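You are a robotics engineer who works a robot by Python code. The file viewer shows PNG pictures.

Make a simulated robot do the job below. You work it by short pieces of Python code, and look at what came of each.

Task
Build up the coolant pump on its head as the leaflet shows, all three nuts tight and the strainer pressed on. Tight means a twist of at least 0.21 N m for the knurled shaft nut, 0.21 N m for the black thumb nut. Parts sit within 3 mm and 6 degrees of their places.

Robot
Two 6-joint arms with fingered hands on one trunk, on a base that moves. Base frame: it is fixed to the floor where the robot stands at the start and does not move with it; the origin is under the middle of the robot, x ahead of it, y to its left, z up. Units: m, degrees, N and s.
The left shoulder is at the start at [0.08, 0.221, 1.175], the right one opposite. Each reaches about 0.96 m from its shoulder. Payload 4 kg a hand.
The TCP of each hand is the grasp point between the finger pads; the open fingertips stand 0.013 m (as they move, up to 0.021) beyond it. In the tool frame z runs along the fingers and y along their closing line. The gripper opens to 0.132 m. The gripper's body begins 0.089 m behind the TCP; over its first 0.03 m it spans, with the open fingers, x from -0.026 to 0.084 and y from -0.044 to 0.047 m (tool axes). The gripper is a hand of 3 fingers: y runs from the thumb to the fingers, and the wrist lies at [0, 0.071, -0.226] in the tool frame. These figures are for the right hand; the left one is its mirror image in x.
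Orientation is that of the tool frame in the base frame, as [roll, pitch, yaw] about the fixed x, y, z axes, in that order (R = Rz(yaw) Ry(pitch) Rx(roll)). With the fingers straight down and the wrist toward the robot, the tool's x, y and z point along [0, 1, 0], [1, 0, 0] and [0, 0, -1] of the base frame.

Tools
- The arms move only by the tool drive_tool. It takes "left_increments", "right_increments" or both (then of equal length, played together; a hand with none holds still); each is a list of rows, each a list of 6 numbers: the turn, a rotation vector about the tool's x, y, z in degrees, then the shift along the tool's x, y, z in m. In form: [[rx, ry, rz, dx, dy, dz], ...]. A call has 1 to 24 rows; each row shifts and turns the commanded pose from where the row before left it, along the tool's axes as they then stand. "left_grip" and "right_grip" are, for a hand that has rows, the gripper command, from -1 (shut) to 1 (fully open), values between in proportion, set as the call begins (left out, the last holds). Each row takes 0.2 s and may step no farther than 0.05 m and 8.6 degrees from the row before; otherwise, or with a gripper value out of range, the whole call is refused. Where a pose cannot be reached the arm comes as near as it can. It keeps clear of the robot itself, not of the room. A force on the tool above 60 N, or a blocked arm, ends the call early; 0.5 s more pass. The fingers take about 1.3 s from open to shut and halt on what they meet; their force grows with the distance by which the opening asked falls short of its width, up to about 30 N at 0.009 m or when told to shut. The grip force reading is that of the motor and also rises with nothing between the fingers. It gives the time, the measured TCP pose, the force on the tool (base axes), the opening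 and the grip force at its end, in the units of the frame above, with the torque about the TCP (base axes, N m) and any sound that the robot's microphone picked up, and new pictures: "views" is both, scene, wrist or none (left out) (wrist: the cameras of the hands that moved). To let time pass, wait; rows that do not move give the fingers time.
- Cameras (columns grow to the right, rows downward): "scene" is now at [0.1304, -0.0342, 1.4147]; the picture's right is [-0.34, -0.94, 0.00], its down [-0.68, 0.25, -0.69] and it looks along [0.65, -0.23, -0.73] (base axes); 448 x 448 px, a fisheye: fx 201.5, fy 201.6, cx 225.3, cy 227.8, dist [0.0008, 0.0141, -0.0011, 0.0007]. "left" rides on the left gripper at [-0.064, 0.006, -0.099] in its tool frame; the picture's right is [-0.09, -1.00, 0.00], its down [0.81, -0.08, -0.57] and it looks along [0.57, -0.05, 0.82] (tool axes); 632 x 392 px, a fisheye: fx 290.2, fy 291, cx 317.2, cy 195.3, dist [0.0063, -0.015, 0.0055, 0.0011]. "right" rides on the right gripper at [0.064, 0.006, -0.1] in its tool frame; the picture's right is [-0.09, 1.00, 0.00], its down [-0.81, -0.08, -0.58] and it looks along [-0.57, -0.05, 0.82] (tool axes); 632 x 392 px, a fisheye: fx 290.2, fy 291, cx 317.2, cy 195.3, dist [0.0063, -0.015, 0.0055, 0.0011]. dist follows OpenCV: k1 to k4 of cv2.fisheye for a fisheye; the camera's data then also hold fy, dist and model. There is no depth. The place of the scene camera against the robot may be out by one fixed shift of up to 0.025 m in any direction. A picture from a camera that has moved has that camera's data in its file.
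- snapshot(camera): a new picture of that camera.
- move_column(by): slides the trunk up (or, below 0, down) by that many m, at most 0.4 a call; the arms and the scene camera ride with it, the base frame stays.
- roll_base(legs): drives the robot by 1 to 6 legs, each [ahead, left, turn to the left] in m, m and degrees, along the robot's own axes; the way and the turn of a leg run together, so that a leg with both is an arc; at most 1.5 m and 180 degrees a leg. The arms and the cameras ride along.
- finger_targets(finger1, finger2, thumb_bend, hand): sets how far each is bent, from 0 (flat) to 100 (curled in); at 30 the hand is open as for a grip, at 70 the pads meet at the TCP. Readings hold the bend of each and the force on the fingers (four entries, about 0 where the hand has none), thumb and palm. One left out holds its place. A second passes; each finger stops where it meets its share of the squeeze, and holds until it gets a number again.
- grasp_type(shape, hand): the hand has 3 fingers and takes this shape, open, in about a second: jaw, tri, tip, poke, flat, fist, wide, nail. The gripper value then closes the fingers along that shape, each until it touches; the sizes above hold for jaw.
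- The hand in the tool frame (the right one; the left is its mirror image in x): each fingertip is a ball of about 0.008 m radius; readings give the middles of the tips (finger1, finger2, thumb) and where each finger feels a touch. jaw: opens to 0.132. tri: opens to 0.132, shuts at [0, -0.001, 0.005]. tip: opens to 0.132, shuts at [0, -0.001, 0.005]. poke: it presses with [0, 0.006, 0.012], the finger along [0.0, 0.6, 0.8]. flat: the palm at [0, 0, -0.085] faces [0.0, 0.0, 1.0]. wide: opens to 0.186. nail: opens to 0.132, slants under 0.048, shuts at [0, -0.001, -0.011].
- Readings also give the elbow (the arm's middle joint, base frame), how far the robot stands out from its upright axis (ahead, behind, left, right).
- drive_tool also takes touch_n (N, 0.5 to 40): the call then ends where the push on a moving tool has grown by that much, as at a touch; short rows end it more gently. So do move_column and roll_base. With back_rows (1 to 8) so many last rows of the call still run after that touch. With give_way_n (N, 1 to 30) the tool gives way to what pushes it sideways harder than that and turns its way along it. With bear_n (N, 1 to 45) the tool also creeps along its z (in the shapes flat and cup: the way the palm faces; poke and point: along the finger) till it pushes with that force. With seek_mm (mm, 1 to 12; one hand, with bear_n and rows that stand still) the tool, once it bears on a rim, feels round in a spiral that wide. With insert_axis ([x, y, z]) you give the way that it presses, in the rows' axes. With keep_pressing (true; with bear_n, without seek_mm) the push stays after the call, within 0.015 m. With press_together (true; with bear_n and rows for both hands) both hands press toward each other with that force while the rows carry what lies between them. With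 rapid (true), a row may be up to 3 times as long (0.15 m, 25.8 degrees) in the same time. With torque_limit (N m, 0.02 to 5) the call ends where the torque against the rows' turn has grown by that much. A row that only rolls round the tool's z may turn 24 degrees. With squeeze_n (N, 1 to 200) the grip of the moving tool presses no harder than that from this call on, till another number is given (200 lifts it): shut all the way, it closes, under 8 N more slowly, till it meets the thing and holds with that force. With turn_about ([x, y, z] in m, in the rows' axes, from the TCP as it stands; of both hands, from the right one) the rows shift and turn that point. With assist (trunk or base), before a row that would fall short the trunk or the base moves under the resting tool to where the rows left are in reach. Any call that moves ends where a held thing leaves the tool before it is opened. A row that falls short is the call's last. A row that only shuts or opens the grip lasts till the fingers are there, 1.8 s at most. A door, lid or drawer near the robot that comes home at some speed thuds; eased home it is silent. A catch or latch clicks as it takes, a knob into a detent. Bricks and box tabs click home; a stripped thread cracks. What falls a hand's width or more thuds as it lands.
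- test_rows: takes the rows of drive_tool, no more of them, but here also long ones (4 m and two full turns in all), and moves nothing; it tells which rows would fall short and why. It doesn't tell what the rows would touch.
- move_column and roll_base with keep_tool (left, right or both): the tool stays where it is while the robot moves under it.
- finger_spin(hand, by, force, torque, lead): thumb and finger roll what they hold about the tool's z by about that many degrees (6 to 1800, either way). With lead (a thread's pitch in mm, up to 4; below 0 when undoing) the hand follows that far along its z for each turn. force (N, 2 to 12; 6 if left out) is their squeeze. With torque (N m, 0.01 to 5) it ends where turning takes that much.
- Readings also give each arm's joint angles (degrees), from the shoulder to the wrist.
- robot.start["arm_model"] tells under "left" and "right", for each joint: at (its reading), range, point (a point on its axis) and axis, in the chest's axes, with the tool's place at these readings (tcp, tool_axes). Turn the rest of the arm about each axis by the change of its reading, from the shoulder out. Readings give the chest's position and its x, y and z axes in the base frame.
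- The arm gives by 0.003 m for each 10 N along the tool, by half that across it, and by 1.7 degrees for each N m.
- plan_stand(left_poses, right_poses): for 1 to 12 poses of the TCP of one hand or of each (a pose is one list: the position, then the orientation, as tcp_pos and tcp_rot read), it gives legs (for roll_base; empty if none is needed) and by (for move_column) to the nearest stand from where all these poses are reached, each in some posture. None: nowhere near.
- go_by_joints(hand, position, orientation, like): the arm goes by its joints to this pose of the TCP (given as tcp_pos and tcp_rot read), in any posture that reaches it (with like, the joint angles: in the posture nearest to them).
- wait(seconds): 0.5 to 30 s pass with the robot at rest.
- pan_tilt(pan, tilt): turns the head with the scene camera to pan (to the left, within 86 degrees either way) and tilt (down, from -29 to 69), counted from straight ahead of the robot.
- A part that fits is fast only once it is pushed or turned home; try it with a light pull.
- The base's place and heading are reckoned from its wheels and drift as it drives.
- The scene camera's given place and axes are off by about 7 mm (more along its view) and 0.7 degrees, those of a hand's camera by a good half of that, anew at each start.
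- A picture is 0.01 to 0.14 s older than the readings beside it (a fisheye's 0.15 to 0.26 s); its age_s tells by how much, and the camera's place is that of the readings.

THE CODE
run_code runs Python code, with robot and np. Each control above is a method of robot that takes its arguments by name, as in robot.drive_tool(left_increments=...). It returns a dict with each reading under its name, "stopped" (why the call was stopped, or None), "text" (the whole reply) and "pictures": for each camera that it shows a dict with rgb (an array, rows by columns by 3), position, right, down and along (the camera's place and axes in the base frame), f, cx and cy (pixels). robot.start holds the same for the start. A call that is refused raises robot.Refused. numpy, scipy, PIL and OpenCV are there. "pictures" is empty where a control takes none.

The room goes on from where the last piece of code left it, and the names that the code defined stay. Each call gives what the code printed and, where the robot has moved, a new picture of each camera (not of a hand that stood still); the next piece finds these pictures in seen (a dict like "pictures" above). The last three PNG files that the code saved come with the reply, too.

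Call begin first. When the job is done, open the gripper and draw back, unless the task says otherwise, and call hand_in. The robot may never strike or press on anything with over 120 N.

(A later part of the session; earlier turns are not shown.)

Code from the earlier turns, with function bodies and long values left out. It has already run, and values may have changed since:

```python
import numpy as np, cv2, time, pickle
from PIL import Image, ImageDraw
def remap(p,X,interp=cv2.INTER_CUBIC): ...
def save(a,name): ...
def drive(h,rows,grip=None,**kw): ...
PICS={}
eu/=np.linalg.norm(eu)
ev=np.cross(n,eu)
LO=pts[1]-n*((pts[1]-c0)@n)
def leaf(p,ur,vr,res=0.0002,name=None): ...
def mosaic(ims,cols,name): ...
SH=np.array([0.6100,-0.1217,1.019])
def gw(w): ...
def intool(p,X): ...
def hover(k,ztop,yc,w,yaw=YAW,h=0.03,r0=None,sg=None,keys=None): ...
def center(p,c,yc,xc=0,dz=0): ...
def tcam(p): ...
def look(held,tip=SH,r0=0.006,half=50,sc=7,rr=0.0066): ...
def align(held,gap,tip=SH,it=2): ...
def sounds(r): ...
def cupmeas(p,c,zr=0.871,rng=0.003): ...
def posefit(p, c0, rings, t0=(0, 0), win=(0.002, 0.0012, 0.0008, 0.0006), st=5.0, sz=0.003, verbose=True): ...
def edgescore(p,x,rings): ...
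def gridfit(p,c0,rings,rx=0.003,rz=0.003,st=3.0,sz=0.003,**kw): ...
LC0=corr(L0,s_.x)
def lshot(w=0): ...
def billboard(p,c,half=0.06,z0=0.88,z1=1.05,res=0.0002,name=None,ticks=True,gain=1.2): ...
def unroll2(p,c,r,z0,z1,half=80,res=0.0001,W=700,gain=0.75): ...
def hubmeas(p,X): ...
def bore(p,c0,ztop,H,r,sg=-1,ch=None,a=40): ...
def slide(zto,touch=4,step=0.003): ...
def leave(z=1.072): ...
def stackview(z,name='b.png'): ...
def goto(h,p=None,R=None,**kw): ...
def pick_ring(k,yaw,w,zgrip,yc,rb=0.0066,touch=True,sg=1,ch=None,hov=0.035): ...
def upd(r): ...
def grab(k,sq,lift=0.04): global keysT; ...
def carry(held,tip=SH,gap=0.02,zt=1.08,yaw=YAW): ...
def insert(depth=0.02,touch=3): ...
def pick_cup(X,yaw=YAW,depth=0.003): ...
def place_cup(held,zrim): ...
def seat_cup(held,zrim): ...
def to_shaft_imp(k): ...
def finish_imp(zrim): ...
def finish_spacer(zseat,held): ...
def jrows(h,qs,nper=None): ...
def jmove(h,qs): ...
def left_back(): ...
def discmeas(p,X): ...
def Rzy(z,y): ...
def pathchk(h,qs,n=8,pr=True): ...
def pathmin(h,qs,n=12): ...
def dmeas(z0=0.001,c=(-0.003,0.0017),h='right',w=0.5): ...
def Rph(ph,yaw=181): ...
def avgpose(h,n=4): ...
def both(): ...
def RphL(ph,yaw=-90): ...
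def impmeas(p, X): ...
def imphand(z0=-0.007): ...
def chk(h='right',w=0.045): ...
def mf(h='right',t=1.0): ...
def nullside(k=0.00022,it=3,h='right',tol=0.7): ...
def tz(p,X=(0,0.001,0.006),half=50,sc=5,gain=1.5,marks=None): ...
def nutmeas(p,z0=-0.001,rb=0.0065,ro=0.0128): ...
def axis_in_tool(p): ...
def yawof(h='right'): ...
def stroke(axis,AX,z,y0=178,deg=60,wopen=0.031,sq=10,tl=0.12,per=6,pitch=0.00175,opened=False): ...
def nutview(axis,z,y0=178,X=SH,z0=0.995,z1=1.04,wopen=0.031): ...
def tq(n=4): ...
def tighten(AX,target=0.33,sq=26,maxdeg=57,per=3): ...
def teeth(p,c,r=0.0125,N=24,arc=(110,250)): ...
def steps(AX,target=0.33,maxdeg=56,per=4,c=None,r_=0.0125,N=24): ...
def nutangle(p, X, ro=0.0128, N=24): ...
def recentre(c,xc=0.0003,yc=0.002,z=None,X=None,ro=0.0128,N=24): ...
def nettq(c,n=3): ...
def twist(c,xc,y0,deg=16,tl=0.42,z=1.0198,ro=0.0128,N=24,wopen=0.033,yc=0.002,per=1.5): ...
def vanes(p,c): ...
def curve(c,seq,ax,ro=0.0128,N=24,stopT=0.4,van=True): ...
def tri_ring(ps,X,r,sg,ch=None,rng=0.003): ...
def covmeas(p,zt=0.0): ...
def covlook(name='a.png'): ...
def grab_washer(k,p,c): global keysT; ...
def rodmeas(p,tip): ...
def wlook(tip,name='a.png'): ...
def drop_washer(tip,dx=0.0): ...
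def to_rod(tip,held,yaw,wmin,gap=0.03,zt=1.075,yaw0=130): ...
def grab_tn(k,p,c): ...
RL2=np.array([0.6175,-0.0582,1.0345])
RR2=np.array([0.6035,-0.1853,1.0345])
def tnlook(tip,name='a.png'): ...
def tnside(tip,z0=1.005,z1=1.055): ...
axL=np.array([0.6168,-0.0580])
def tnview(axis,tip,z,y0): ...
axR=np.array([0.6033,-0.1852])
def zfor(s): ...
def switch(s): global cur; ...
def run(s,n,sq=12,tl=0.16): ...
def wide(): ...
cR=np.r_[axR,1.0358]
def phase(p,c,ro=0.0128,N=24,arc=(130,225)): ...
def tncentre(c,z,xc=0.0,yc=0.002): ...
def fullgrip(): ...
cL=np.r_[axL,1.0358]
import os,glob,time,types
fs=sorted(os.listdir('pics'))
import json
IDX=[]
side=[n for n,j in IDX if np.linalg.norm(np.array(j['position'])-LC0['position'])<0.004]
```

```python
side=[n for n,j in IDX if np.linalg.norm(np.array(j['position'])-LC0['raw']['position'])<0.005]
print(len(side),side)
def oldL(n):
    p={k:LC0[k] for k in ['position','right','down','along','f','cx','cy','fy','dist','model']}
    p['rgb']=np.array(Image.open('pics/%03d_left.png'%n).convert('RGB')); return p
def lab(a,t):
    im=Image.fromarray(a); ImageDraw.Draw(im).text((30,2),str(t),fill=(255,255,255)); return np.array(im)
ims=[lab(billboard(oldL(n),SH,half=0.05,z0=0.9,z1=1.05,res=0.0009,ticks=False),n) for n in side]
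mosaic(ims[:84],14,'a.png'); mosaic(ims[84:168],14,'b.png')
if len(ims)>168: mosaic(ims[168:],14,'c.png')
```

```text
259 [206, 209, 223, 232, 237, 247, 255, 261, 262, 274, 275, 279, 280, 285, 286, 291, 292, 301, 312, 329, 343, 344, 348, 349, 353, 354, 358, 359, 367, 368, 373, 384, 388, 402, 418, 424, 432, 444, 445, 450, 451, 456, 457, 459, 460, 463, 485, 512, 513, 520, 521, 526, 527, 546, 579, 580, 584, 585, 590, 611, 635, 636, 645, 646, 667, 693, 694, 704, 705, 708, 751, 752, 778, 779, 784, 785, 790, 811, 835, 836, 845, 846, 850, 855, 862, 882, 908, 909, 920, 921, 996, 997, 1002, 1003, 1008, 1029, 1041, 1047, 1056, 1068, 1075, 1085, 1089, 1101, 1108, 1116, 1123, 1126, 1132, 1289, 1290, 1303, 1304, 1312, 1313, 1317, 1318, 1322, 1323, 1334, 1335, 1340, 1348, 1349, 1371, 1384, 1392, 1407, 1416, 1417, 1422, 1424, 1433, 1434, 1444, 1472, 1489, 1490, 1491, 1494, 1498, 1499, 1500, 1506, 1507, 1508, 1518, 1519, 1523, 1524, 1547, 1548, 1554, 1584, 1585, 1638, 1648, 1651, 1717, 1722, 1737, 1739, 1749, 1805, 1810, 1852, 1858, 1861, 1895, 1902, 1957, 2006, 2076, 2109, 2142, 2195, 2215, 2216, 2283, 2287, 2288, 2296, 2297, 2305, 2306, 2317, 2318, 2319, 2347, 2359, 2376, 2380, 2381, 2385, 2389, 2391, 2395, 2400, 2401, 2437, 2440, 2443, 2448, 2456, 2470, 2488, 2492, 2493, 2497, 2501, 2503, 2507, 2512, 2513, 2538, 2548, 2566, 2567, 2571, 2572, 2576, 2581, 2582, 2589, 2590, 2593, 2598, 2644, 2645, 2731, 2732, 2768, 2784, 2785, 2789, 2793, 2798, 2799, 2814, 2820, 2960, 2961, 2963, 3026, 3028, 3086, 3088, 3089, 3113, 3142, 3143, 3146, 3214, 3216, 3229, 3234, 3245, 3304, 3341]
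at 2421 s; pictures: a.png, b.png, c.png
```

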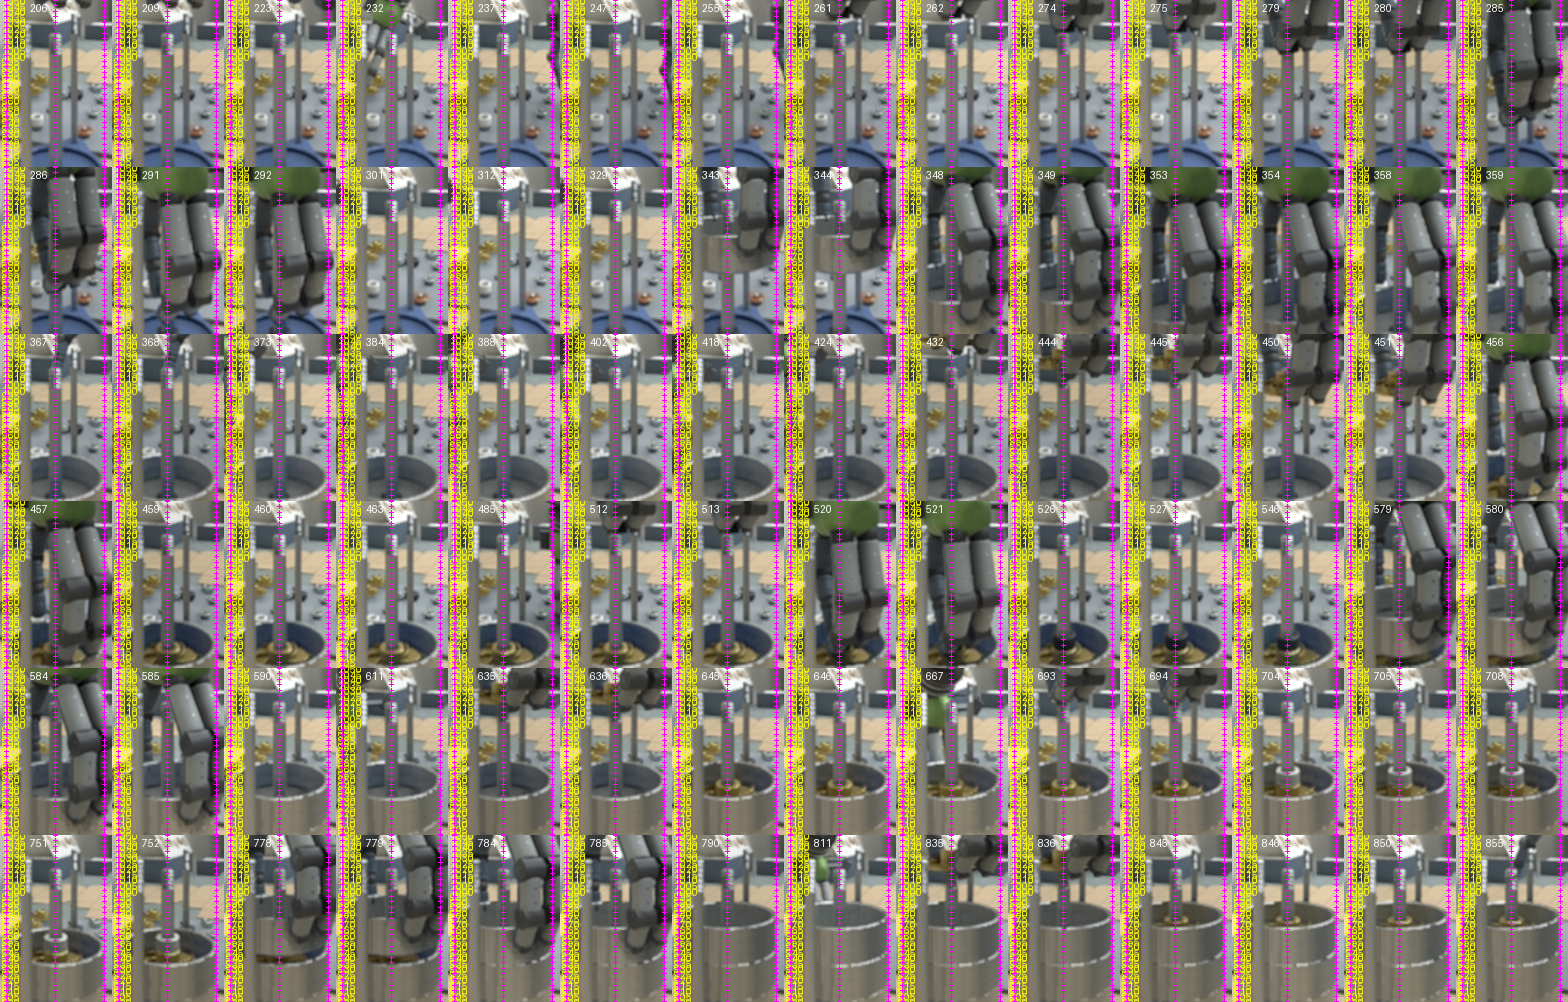

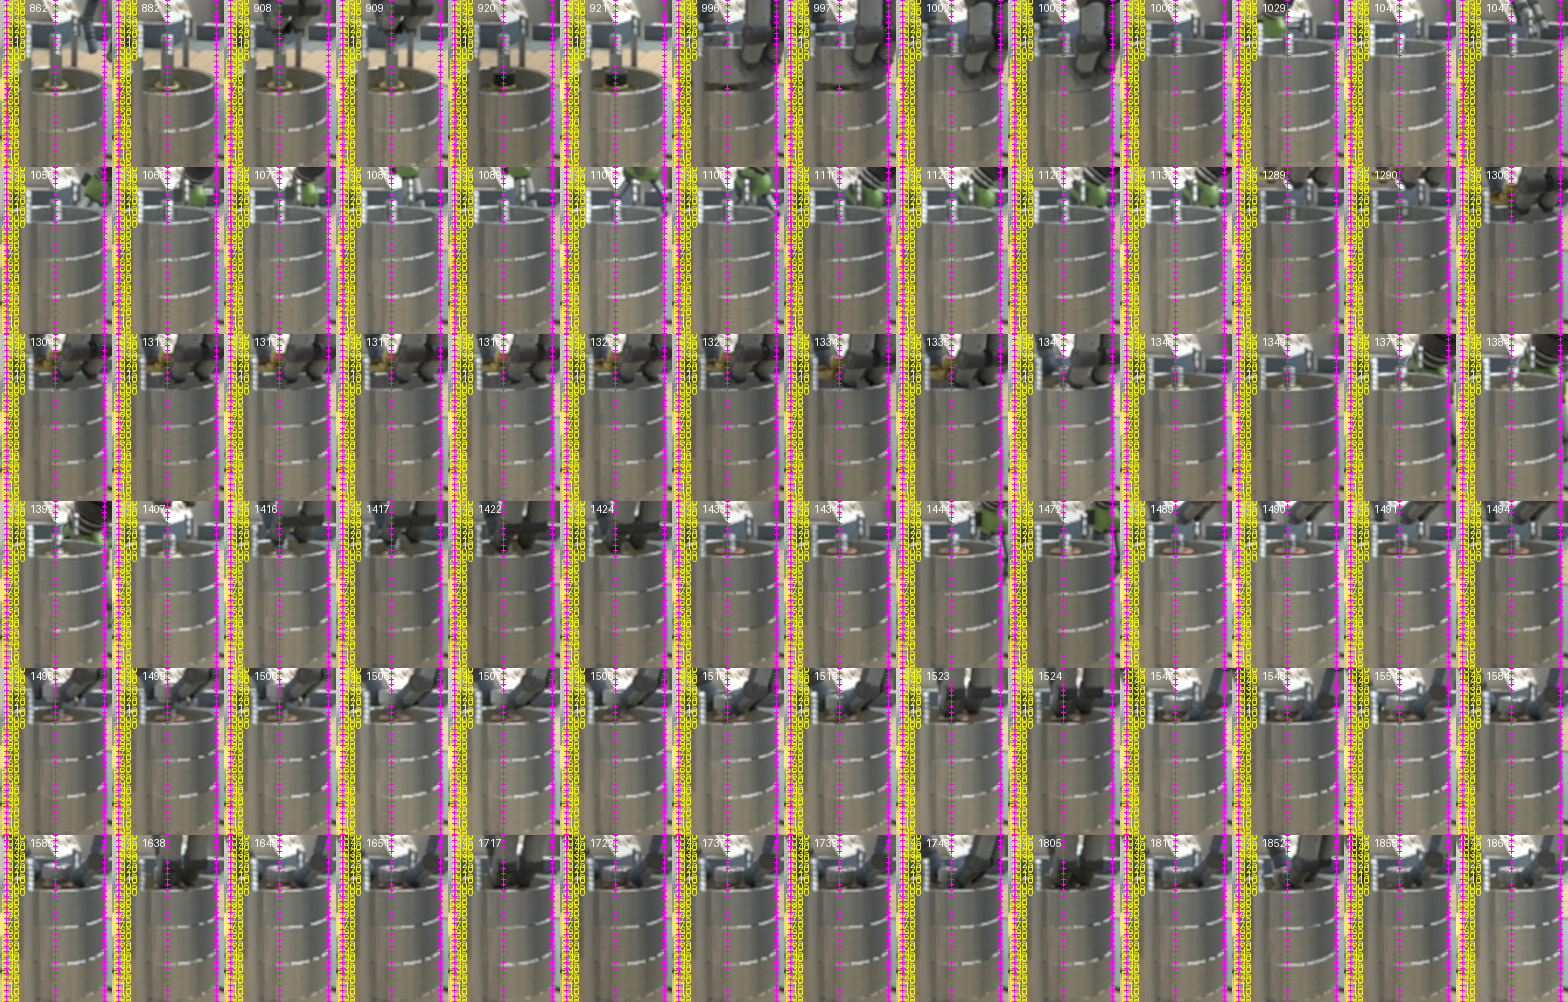

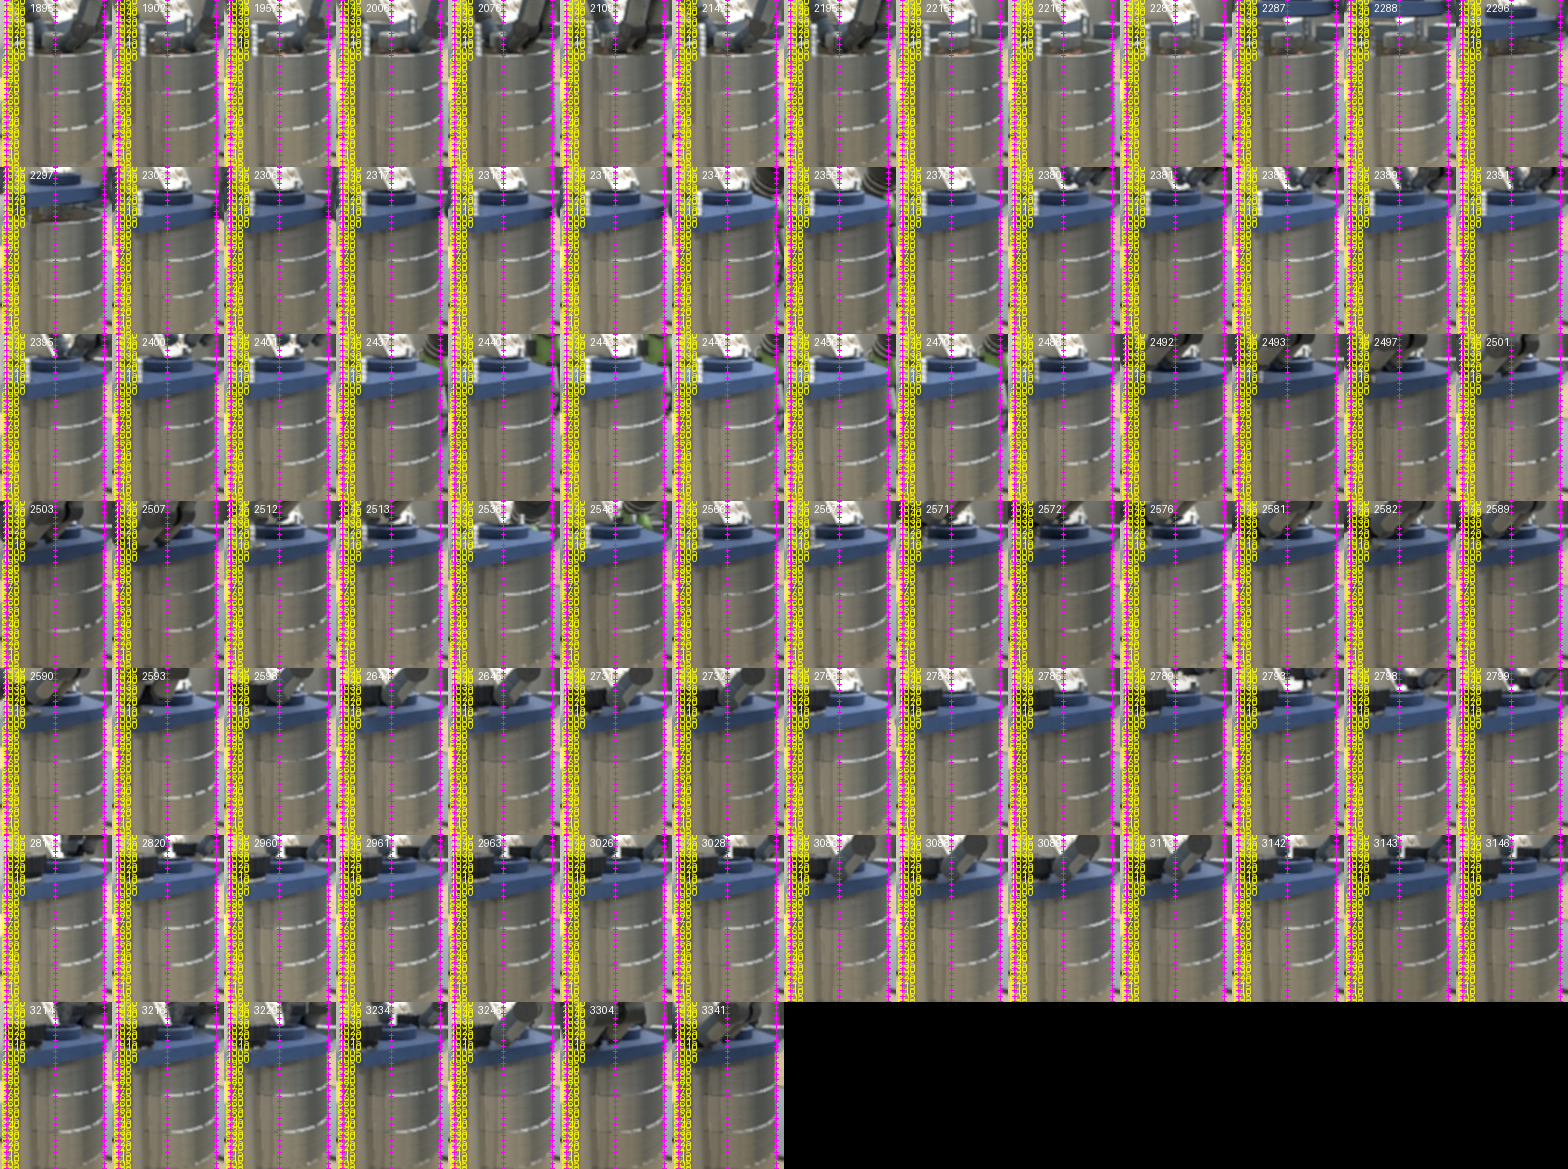

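```python
def bb(ns,z0,z1,res=0.0001,half=0.024,c=SH):
    p=oldL(ns[0]); p['rgb']=np.mean([oldL(n)['rgb'] for n in ns],0).astype(np.uint8)
    d=np.array(c[:2])-p['position'][:2]; d/=np.linalg.norm(d); u=np.array([d[1],-d[0],0])
    us=np.arange(-half,half,res); zs=np.arange(z1,z0,-res)
    X=np.array([c[0],c[1],0])+us[None,:,None]*u+zs[:,None,None]*np.array([0,0,1.])
    a=remap(p,X); im=Image.fromarray((255*(a/255.)**(1/1.4)).astype(np.uint8)); dr=ImageDraw.Draw(im)
    for z in np.arange(np.ceil(z0*500)/500,z1,0.002):
        y=(z1-z)/res; dr.text((2,y-5),'%d'%round(z*1000),fill=(255,255,0))
        for uu in [-0.0106,0.0106]:
            xx=(uu+half)/res; dr.line([xx-2,y,xx+2,y],fill=(255,0,255))
    dr.text((60,2),str(ns[0]),fill=(255,255,255))
    return np.array(im)
mosaic([bb([459,460,463],0.900,0.940),bb([645,646],0.9285,0.9685),bb([845,846,850],0.957,0.997),bb([1348,1349],0.9855,1.0255),
        bb([526,527],0.900,0.940),bb([704,705,708],0.9285,0.9685),bb([920,921],0.957,0.997),bb([1433,1434],0.9855,1.0255)],4,'a.png')
mosaic([bb(n,0.995,1.035) for n in ([1433,1434],[1584,1585],[1648,1651],[1737,1739],[1810],[1858,1861],[1957],[2215,2216])],4,'b.png')
```

```text
at 2421 s; pictures: a.png, b.png
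```

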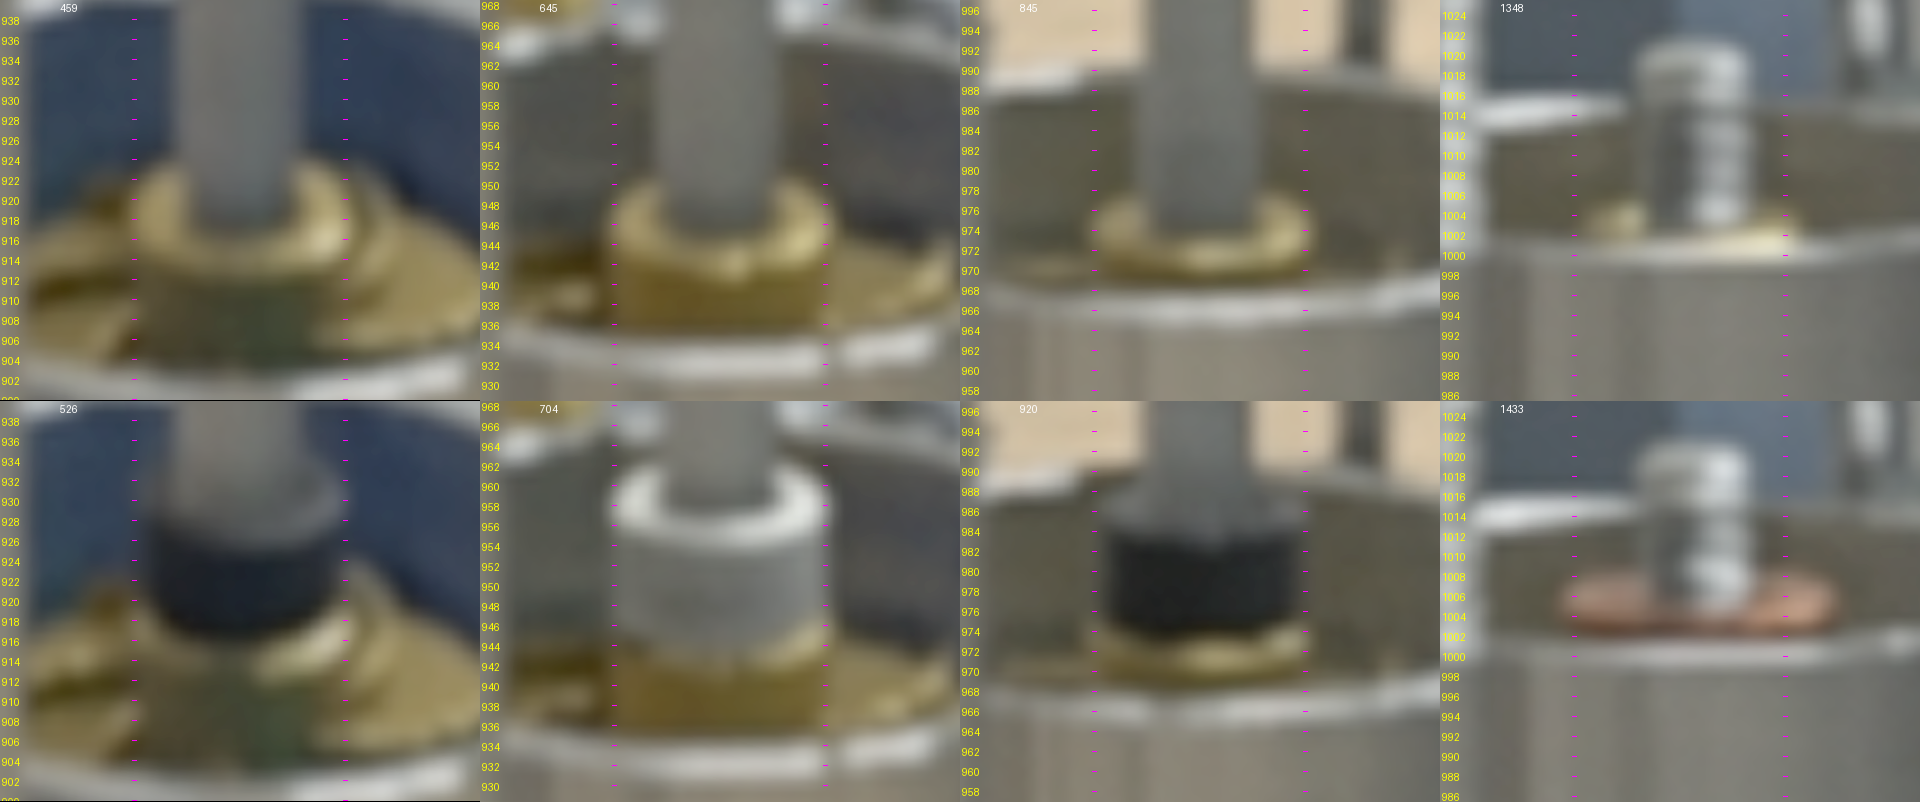

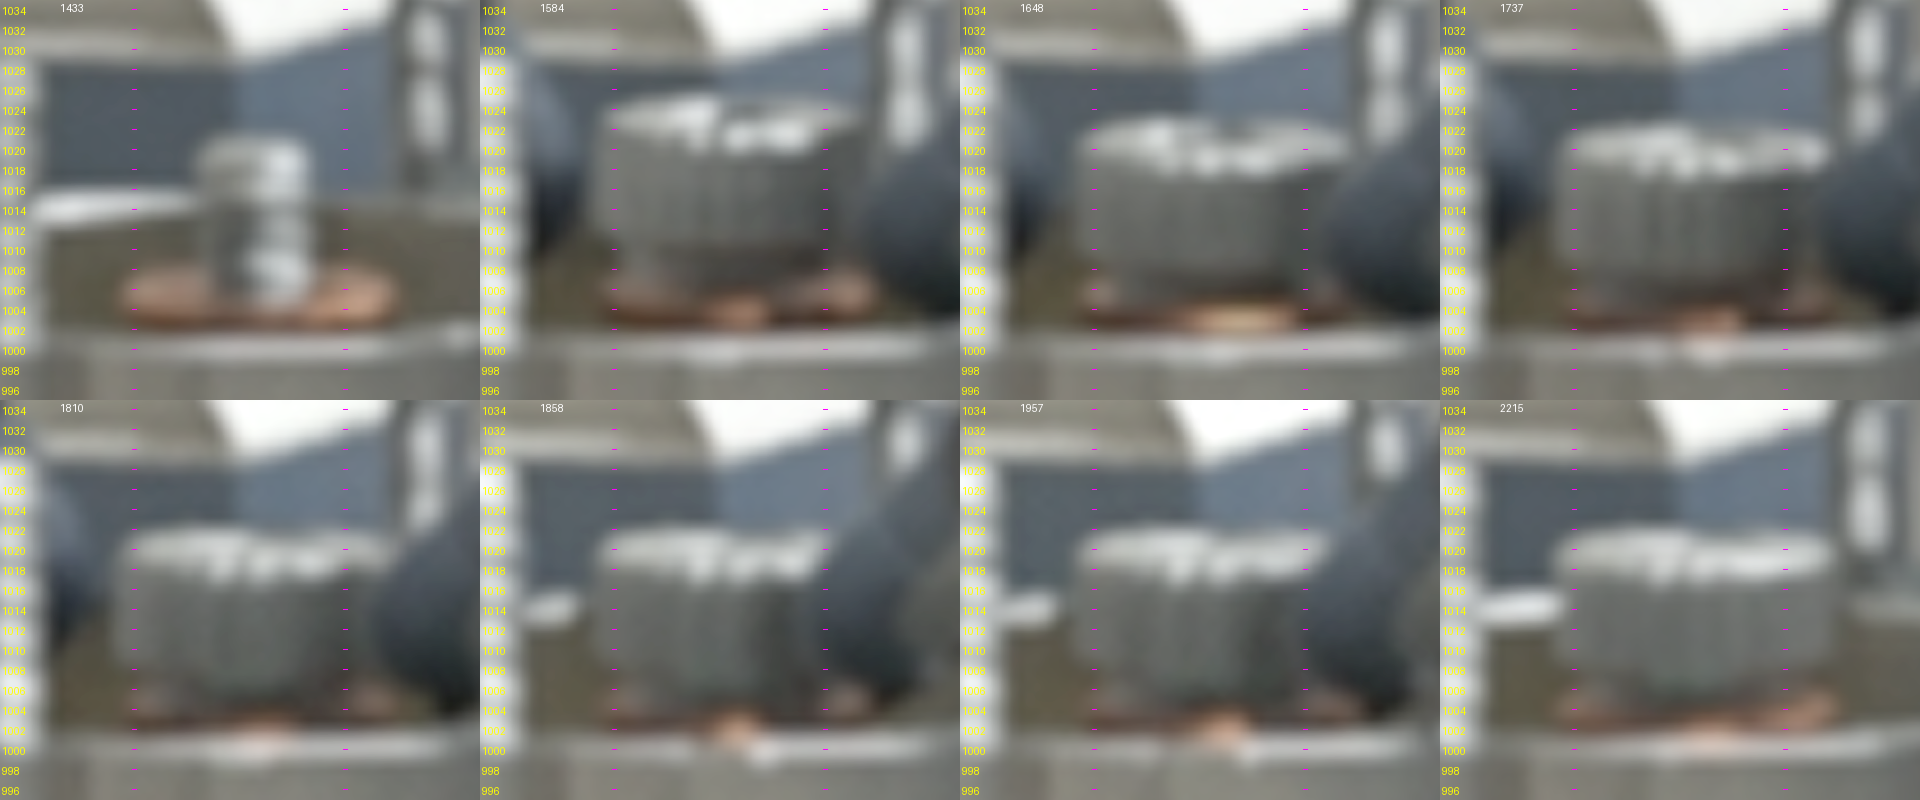

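```python
mosaic([bb([206,209,223,301,312,329],0.985,1.04,half=0.016),bb([206,209,223,301,312,329],0.985,1.04,half=0.016,c=RL2),bb([206,209,223,301,312,329],0.985,1.04,half=0.016,c=RR2),
        bb([2215,2216],0.985,1.04,half=0.016),bb([2400,2401,2437,2440],0.985,1.04,half=0.016,c=RL2),bb([3214,3216,3229],0.985,1.04,half=0.016,c=RL2)],6,'a.png')
```

```text
at 2421 s; pictures: a.png
```

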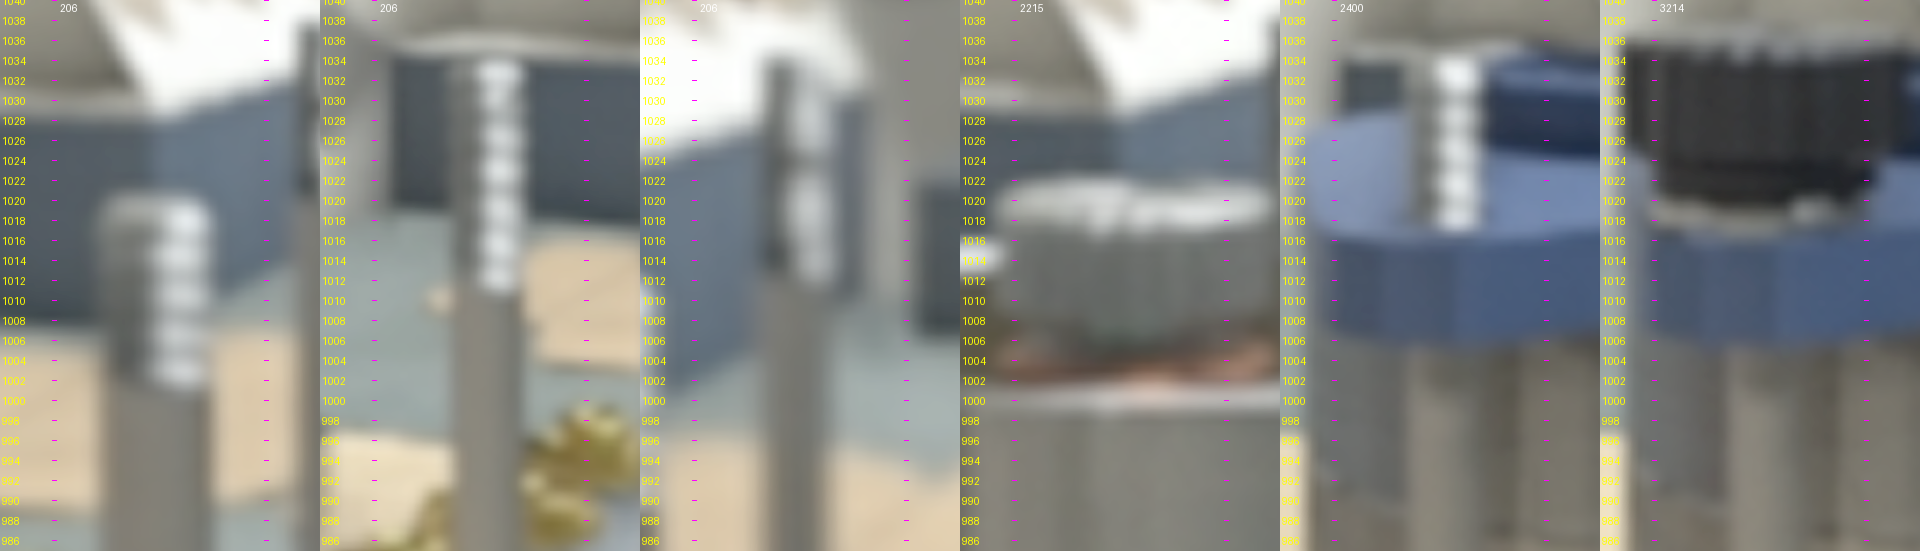

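```python
AX3=[0.0005,0.002,0]
curve(cL,[-4]*4,AX3,ro=0.0142,stopT=0.35,van=False)
im=tnview(axL,RL2,1.0362,128)
tncentre(cL,1.0362); fullgrip()
curve(cL,[-5]*11,AX3,ro=0.0142,stopT=0.35,van=False)
print(yawof())
```

```text
hand  -3.9 Tend -0.18 T -0.21 F  3.8 Fz -0.0 nut   6.6 (2.8) vane   0.0 [-1.3  2.2] 0.0182 0.0184 -0.0177
hand  -7.9 Tend -0.21 T -0.21 F  3.8 Fz  0.2 nut  -4.2 (3.1) vane   0.0 [-0.8  2.3] 0.0182 0.0184 -0.0177
hand -12.1 Tend -0.21 T -0.19 F  1.5 Fz -0.1 nut   0.3 (2.8) vane   0.0 [-1.   2.2] 0.0182 0.0184 -0.0177
hand -16.2 Tend -0.18 T -0.17 F  1.0 Fz  0.0 nut   5.0 (2.7) vane   0.0 [-2.3  2.1] 0.0182 0.0184 -0.0177
centre [-0.6  1.6 -0.2] phase 4.2 (3.7)
30.3 [[0.0086, 0.0138, 0.0052], [-0.009, 0.013, 0.005], [0.0001, -0.0124, 0.0027]]
hand  -5.0 Tend -0.06 T -0.06 F  3.1 Fz  0.4 nut   4.5 (3.1) vane   0.0 [0.1 2. ] 0.0184 0.0162 -0.0196
hand  -9.8 Tend -0.13 T -0.14 F  4.5 Fz -0.2 nut   5.2 (3.3) vane   0.0 [0.8 1.8] 0.0184 0.0148 -0.019
hand -14.8 Tend -0.16 T -0.16 F  5.1 Fz -0.0 nut  -5.9 (3.3) vane   0.0 [1.  1.8] 0.0184 0.0148 -0.0177
hand -19.7 Tend -0.15 T -0.15 F  4.2 Fz  0.0 nut  -1.0 (3.0) vane   0.0 [1.4 1.7] 0.0184 0.0148 -0.019
hand -25.1 Tend -0.17 T -0.16 F  3.6 Fz  0.1 nut   4.2 (3.4) vane   0.0 [1.4 1.8] 0.0184 0.0148 -0.0177
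hand -29.8 Tend -0.15 T -0.13 F  3.6 Fz -0.0 nut  -6.2 (2.8) vane   0.0 [1.5 1.8] 0.0184 0.0148 -0.0177
hand -35.1 Tend -0.15 T -0.13 F  3.7 Fz -0.3 nut  -0.5 (3.0) vane   0.0 [1.6 1.6] 0.0184 0.0162 -0.0199
hand -39.8 Tend -0.11 T -0.12 F  3.8 Fz -0.2 nut   4.5 (3.1) vane   0.0 [1.2 1.6] 0.0184 0.0162 -0.0199
hand -44.7 Tend -0.13 T -0.10 F  3.9 Fz -0.2 nut  -5.7 (3.4) vane   0.0 [1.  1.7] 0.0184 0.0162 -0.0187
hand -49.8 Tend -0.13 T -0.11 F  4.9 Fz -0.1 nut  -0.4 (3.2) vane   0.0 [1.7 1.5] 0.0184 0.0162 -0.0187
hand -54.9 Tend -0.10 T -0.07 F  2.9 Fz -0.2 nut   4.8 (2.9) vane   0.0 [1.2 1.4] 0.0184 0.0162 -0.0187
182.79930186688148
at 2453 s; pictures: scene, right
```

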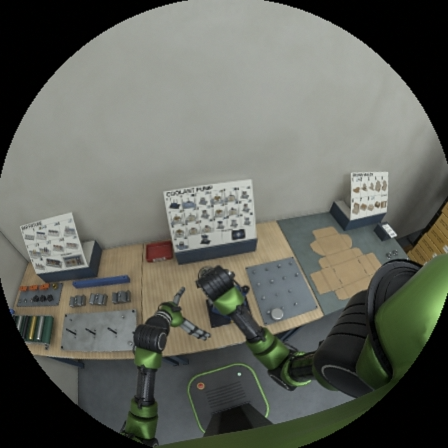

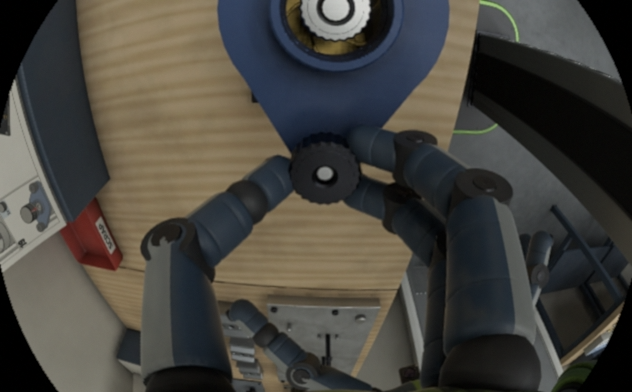

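```python
im=tnview(axL,RL2,1.0362,182)
switch('R'); tncentre(cR,1.0362); fullgrip()
curve(cR,[3]*9,AX3,ro=0.0142,stopT=0.31,van=False)
print(yawof())
```

```text
centre [-3.7  1.5  3.8] phase -5.1 (0.8)
centre [-0.4  2.   1.1] phase -6.4 (1.0)
29.8 [[0.0098, 0.0144, 0.0056], [-0.008, 0.013, 0.0043], [0.0017, -0.0128, 0.0025]]
hand   2.8 Tend  0.13 T  0.16 F  2.7 Fz  0.4 nut  -7.1 (0.5) vane   0.0 [0.5 2.8] 0.02 0.0157 -0.0172
hand   5.7 Tend  0.13 T  0.14 F  3.6 Fz  0.1 nut  -6.6 (0.9) vane   0.0 [0.7 2.8] 0.019 0.0157 -0.0193
hand   9.0 Tend  0.13 T  0.12 F  1.1 Fz  0.2 nut  -7.3 (1.2) vane   0.0 [-0.2  2.7] 0.0178 0.0179 -0.0176
hand  11.9 Tend  0.21 T  0.22 F  2.9 Fz  0.0 nut  -7.2 (0.9) vane   0.0 [-0.9  2.3] 0.0184 0.0179 -0.0176
hand  14.5 Tend  0.25 T  0.23 F  2.4 Fz -0.6 nut  -5.3 (0.4) vane   0.0 [-0.5  2.3] 0.0184 0.0179 -0.0176
hand  17.6 Tend  0.24 T  0.25 F  1.9 Fz  0.0 nut   4.9 (1.0) vane   0.0 [-0.9  2.4] 0.0184 0.0179 -0.0176
hand  20.8 Tend  0.28 T  0.27 F  3.0 Fz -0.4 nut   3.3 (0.9) vane   0.0 [-1.1  2. ] 0.0184 0.0179 -0.0176
hand  23.7 Tend  0.30 T  0.25 F  3.8 Fz  0.1 nut   0.2 (1.0) vane   0.0 [-1.   1.8] 0.0177 0.0179 -0.0193
hand  26.6 Tend  0.29 T  0.26 F  4.2 Fz  0.4 nut  -1.5 (1.0) vane   0.0 [-0.7  1.6] 0.0177 0.0179 -0.0193
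139.5005235969148
at 2479 s; pictures: scene, right
```

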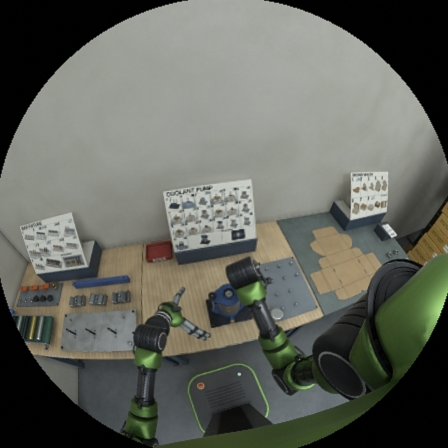

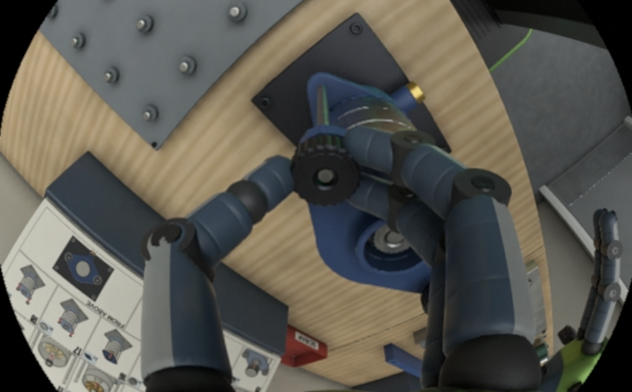

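```python
curve(cR,[3]*6,AX3,ro=0.0142,stopT=0.33,van=False)
im=tnview(axR,RR2,1.0362,170)
switch('L'); tncentre(cL,1.0362); fullgrip()
curve(cL,[5]*11,AX3,ro=0.0142,stopT=0.35,van=False)
print(yawof())
```

```text
hand   3.0 Tend  0.29 T  0.27 F  2.5 Fz  0.3 nut  -4.2 (0.8) vane   0.0 [-1.1  1.6] 0.0177 0.0179 -0.0185
hand   6.2 Tend  0.30 T  0.26 F  1.8 Fz  0.3 nut  -6.5 (1.3) vane   0.0 [-1.2  1.5] 0.0177 0.0179 -0.0185
hand   8.9 Tend  0.26 T  0.27 F  1.3 Fz  0.4 nut   6.8 (1.5) vane   0.0 [-1.3  1.3] 0.0177 0.0179 -0.0185
hand  11.9 Tend  0.28 T  0.28 F  1.6 Fz  0.4 nut   3.6 (1.2) vane   0.0 [-1.   1.3] 0.0177 0.0179 -0.0185
hand  14.9 Tend  0.32 T  0.28 F  3.1 Fz -0.2 nut   0.4 (1.7) vane   0.0 [-1.1  1.4] 0.0177 0.0179 -0.0185
hand  17.9 Tend  0.29 T  0.30 F  2.6 Fz -0.5 nut  -1.7 (2.7) vane   0.0 [-1.3  1.4] 0.0177 0.0179 -0.0185
centre [ 0.  -0.4  0.2] phase 3.8 (3.1)
centre [-0.2  1.8  0.5] phase 3.8 (3.2)
30.1 [[0.008, 0.015, 0.0049], [-0.0083, 0.014, 0.0042], [0.0011, -0.0139, 0.0028]]
hand   4.4 Tend  0.16 T  0.14 F  2.0 Fz  0.1 nut   0.6 (2.8) vane   0.0 [0.8 2.4] 0.0185 0.0171 -0.0177
hand   9.7 Tend  0.15 T  0.13 F  1.6 Fz -0.0 nut  -5.0 (3.4) vane   0.0 [0.8 2.4] 0.0185 0.0171 -0.0177
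hand  14.5 Tend  0.13 T  0.15 F  1.6 Fz -3.1 nut   5.9 (3.3) vane   0.0 [0.7 2.3] 0.0185 0.0171 -0.0177
hand  19.8 Tend  0.15 T  0.15 F  0.8 Fz -3.6 nut   0.8 (2.7) vane   0.0 [0.2 2.2] 0.0185 0.0171 -0.0177
hand  24.6 Tend  0.20 T  0.18 F  1.5 Fz -0.8 nut  -3.8 (3.0) vane   0.0 [-0.1  2.2] 0.0192 0.0171 -0.0177
hand  29.8 Tend  0.18 T  0.20 F  1.9 Fz -1.0 nut   6.1 (3.0) vane   0.0 [-0.2  2.2] 0.0192 0.0171 -0.0177
hand  34.6 Tend  0.20 T  0.19 F  1.4 Fz -0.8 nut   1.2 (3.2) vane   0.0 [0.2 2. ] 0.0187 0.0161 -0.0187
hand  39.5 Tend  0.20 T  0.19 F  1.7 Fz -0.2 nut  -3.3 (3.5) vane   0.0 [-0.1  1.9] 0.0187 0.0161 -0.0187
hand  44.5 Tend  0.19 T  0.20 F  0.9 Fz -0.8 nut   6.9 (4.1) vane   0.0 [0.5 1.9] 0.0187 0.0161 -0.0187
hand  49.5 Tend  0.24 T  0.25 F  1.6 Fz -1.3 nut   2.2 (3.6) vane   0.0 [0.9 2. ] 0.0187 0.0161 -0.0187
hand  54.4 Tend  0.26 T  0.24 F  1.2 Fz -1.1 nut  -2.3 (3.6) vane   0.0 [0.4 1.9] 0.0187 0.0161 -0.0187
127.40000000000002
at 2521 s; pictures: scene, right
```

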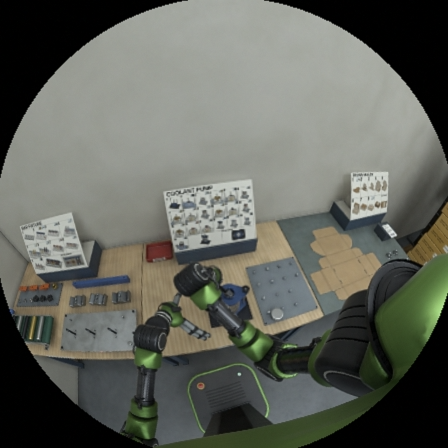

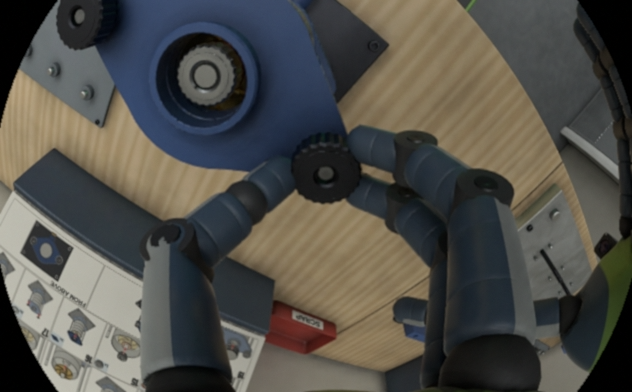

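```python
im=tnview(axL,RL2,1.0362,184)
tncentre(cL,1.0362); fullgrip()
curve(cL,[4]*14,AX3,ro=0.0142,stopT=0.37,van=False)
print(yawof(),sounds if not callable(sounds) else '')
```

```text
centre [-0.   2.7  0.8] phase -1.9 (3.1)
29.9 [[0.0095, 0.0155, 0.0052], [-0.0077, 0.014, 0.0043], [0.002, -0.0136, 0.0019]]
hand   3.9 Tend  0.11 T  0.14 F  3.4 Fz -0.2 nut  -1.6 (2.9) vane   0.0 [0.5 2.8] 0.0206 0.0171 -0.018
hand   8.0 Tend  0.08 T  0.14 F  1.7 Fz  0.2 nut  -2.3 (3.0) vane   0.0 [0.2 2.7] 0.0188 0.0171 -0.018
hand  11.9 Tend  0.20 T  0.17 F  1.7 Fz -0.2 nut  -2.6 (3.0) vane   0.0 [-0.8  2.6] 0.0179 0.0183 -0.018
hand  15.8 Tend  0.29 T  0.26 F  2.5 Fz -0.0 nut  -3.7 (3.2) vane   0.0 [-1.2  2.3] 0.0172 0.0183 -0.018
hand  19.7 Tend  0.24 T  0.26 F  2.2 Fz -0.0 nut  -7.3 (3.0) vane   0.0 [-0.9  2.3] 0.0172 0.0183 -0.018
hand  23.8 Tend  0.26 T  0.26 F  2.3 Fz -0.3 nut   3.3 (3.2) vane   0.0 [-0.4  2.4] 0.0172 0.0183 -0.018
hand  27.8 Tend  0.26 T  0.29 F  4.0 Fz  0.1 nut   0.6 (3.2) vane   0.0 [-0.6  2.1] 0.0172 0.0183 -0.018
hand  31.7 Tend  0.29 T  0.29 F  2.8 Fz -0.4 nut  -2.7 (3.0) vane   0.0 [-0.8  2. ] 0.0169 0.0183 -0.018
hand  35.7 Tend  0.29 T  0.28 F  3.6 Fz -0.1 nut  -6.3 (3.1) vane   0.0 [-1.5  1.9] 0.0169 0.0183 -0.018
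hand  39.4 Tend  0.32 T  0.31 F  3.6 Fz  0.0 nut   5.6 (2.8) vane   0.0 [-1.5  1.8] 0.0169 0.0183 -0.018
hand  43.3 Tend  0.31 T  0.32 F  3.4 Fz  0.1 nut   1.8 (3.1) vane   0.0 [-1.1  1.9] 0.0169 0.0183 -0.0194
hand  47.8 Tend  0.33 T  0.33 F  4.1 Fz  0.2 nut  -1.8 (3.0) vane   0.0 [-1.5  1.8] 0.0169 0.0183 -0.0194
hand  51.6 Tend  0.33 T  0.34 F  4.3 Fz  0.1 nut  -5.3 (3.1) vane   0.0 [-1.2  1.8] 0.0169 0.0183 -0.0194
hand  55.3 Tend  0.35 T  0.35 F  3.7 Fz  0.2 nut   6.2 (3.0) vane   0.0 [-1.3  1.8] 0.0169 0.0183 -0.0194
128.90000000000003
at 2552 s; pictures: scene
```

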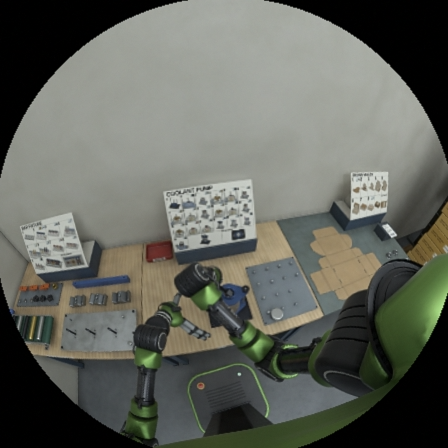

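```python
im=tnview(axL,RL2,1.0362,182)
switch('R'); tncentre(cR,1.0362); fullgrip()
curve(cR,[3]*12,AX3,ro=0.0142,stopT=0.36,van=False)
print(yawof())
```

```text
centre [-2.   2.9  0.9] phase -1.8 (1.0)
centre [ 0.2  2.2 -0.6] phase -2.4 (0.8)
29.7 [[0.01, 0.0143, 0.0047], [-0.0079, 0.0123, 0.0048], [0.0, -0.0128, 0.0027]]
hand   2.9 Tend  0.06 T  0.01 F  2.4 Fz  0.1 nut  -0.6 (0.8) vane   0.0 [0.1 2.4] 0.0186 0.0166 -0.0177
hand   6.1 Tend  0.14 T  0.14 F  1.9 Fz  0.4 nut  -1.4 (0.6) vane   0.0 [-0.6  2.6] 0.019 0.0166 -0.0177
hand   8.7 Tend  0.21 T  0.21 F  3.6 Fz  0.2 nut  -3.1 (0.8) vane   0.0 [-0.2  2.8] 0.0186 0.0166 -0.0177
hand  11.5 Tend  0.28 T  0.26 F  2.6 Fz -0.0 nut  -1.5 (0.7) vane   0.0 [-0.5  2.3] 0.0186 0.0166 -0.0177
hand  14.3 Tend  0.33 T  0.34 F  2.9 Fz  0.2 nut  -2.3 (0.9) vane   0.0 [-0.5  2.2] 0.0186 0.0181 -0.0177
hand  17.5 Tend  0.38 T  0.42 F  3.7 Fz  0.3 nut  -2.0 (1.1) vane   0.0 [-1.6  2.4] 0.0186 0.0181 -0.0177
148.8
at 2575 s; pictures: scene, right
```

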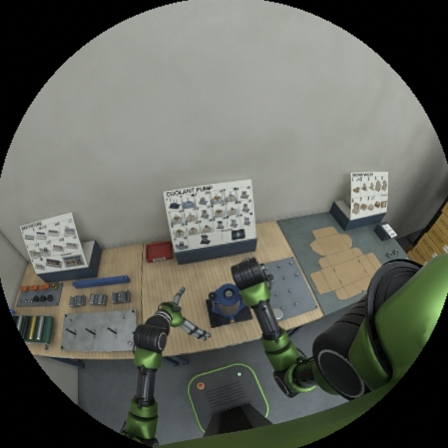

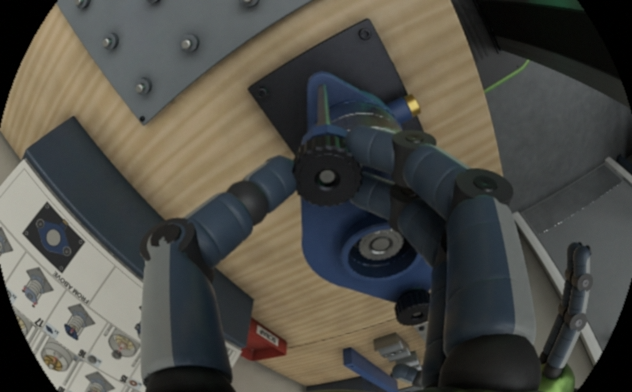

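```python
drive('right',[[0]*6],gw(0.036)); leave(1.062)
a=leaf(PICS['lv3'],(0.15,0.225),(0.075,0.15),res=0.0001)
b=leaf(PICS['lv2'],(0.19,0.29),(0.075,0.15),res=0.0001)
c=leaf(PICS['lv2'],(0.34,0.43),(0.075,0.15),res=0.0001)
d=leaf(PICS['lv3'],(0.0,0.1),(0.005,0.08),res=0.0001)
mosaic([a,b],2,'a.png'); mosaic([c,d],2,'b.png')
```

```text
at 2578 s; pictures: scene, right, a.png, b.png
```

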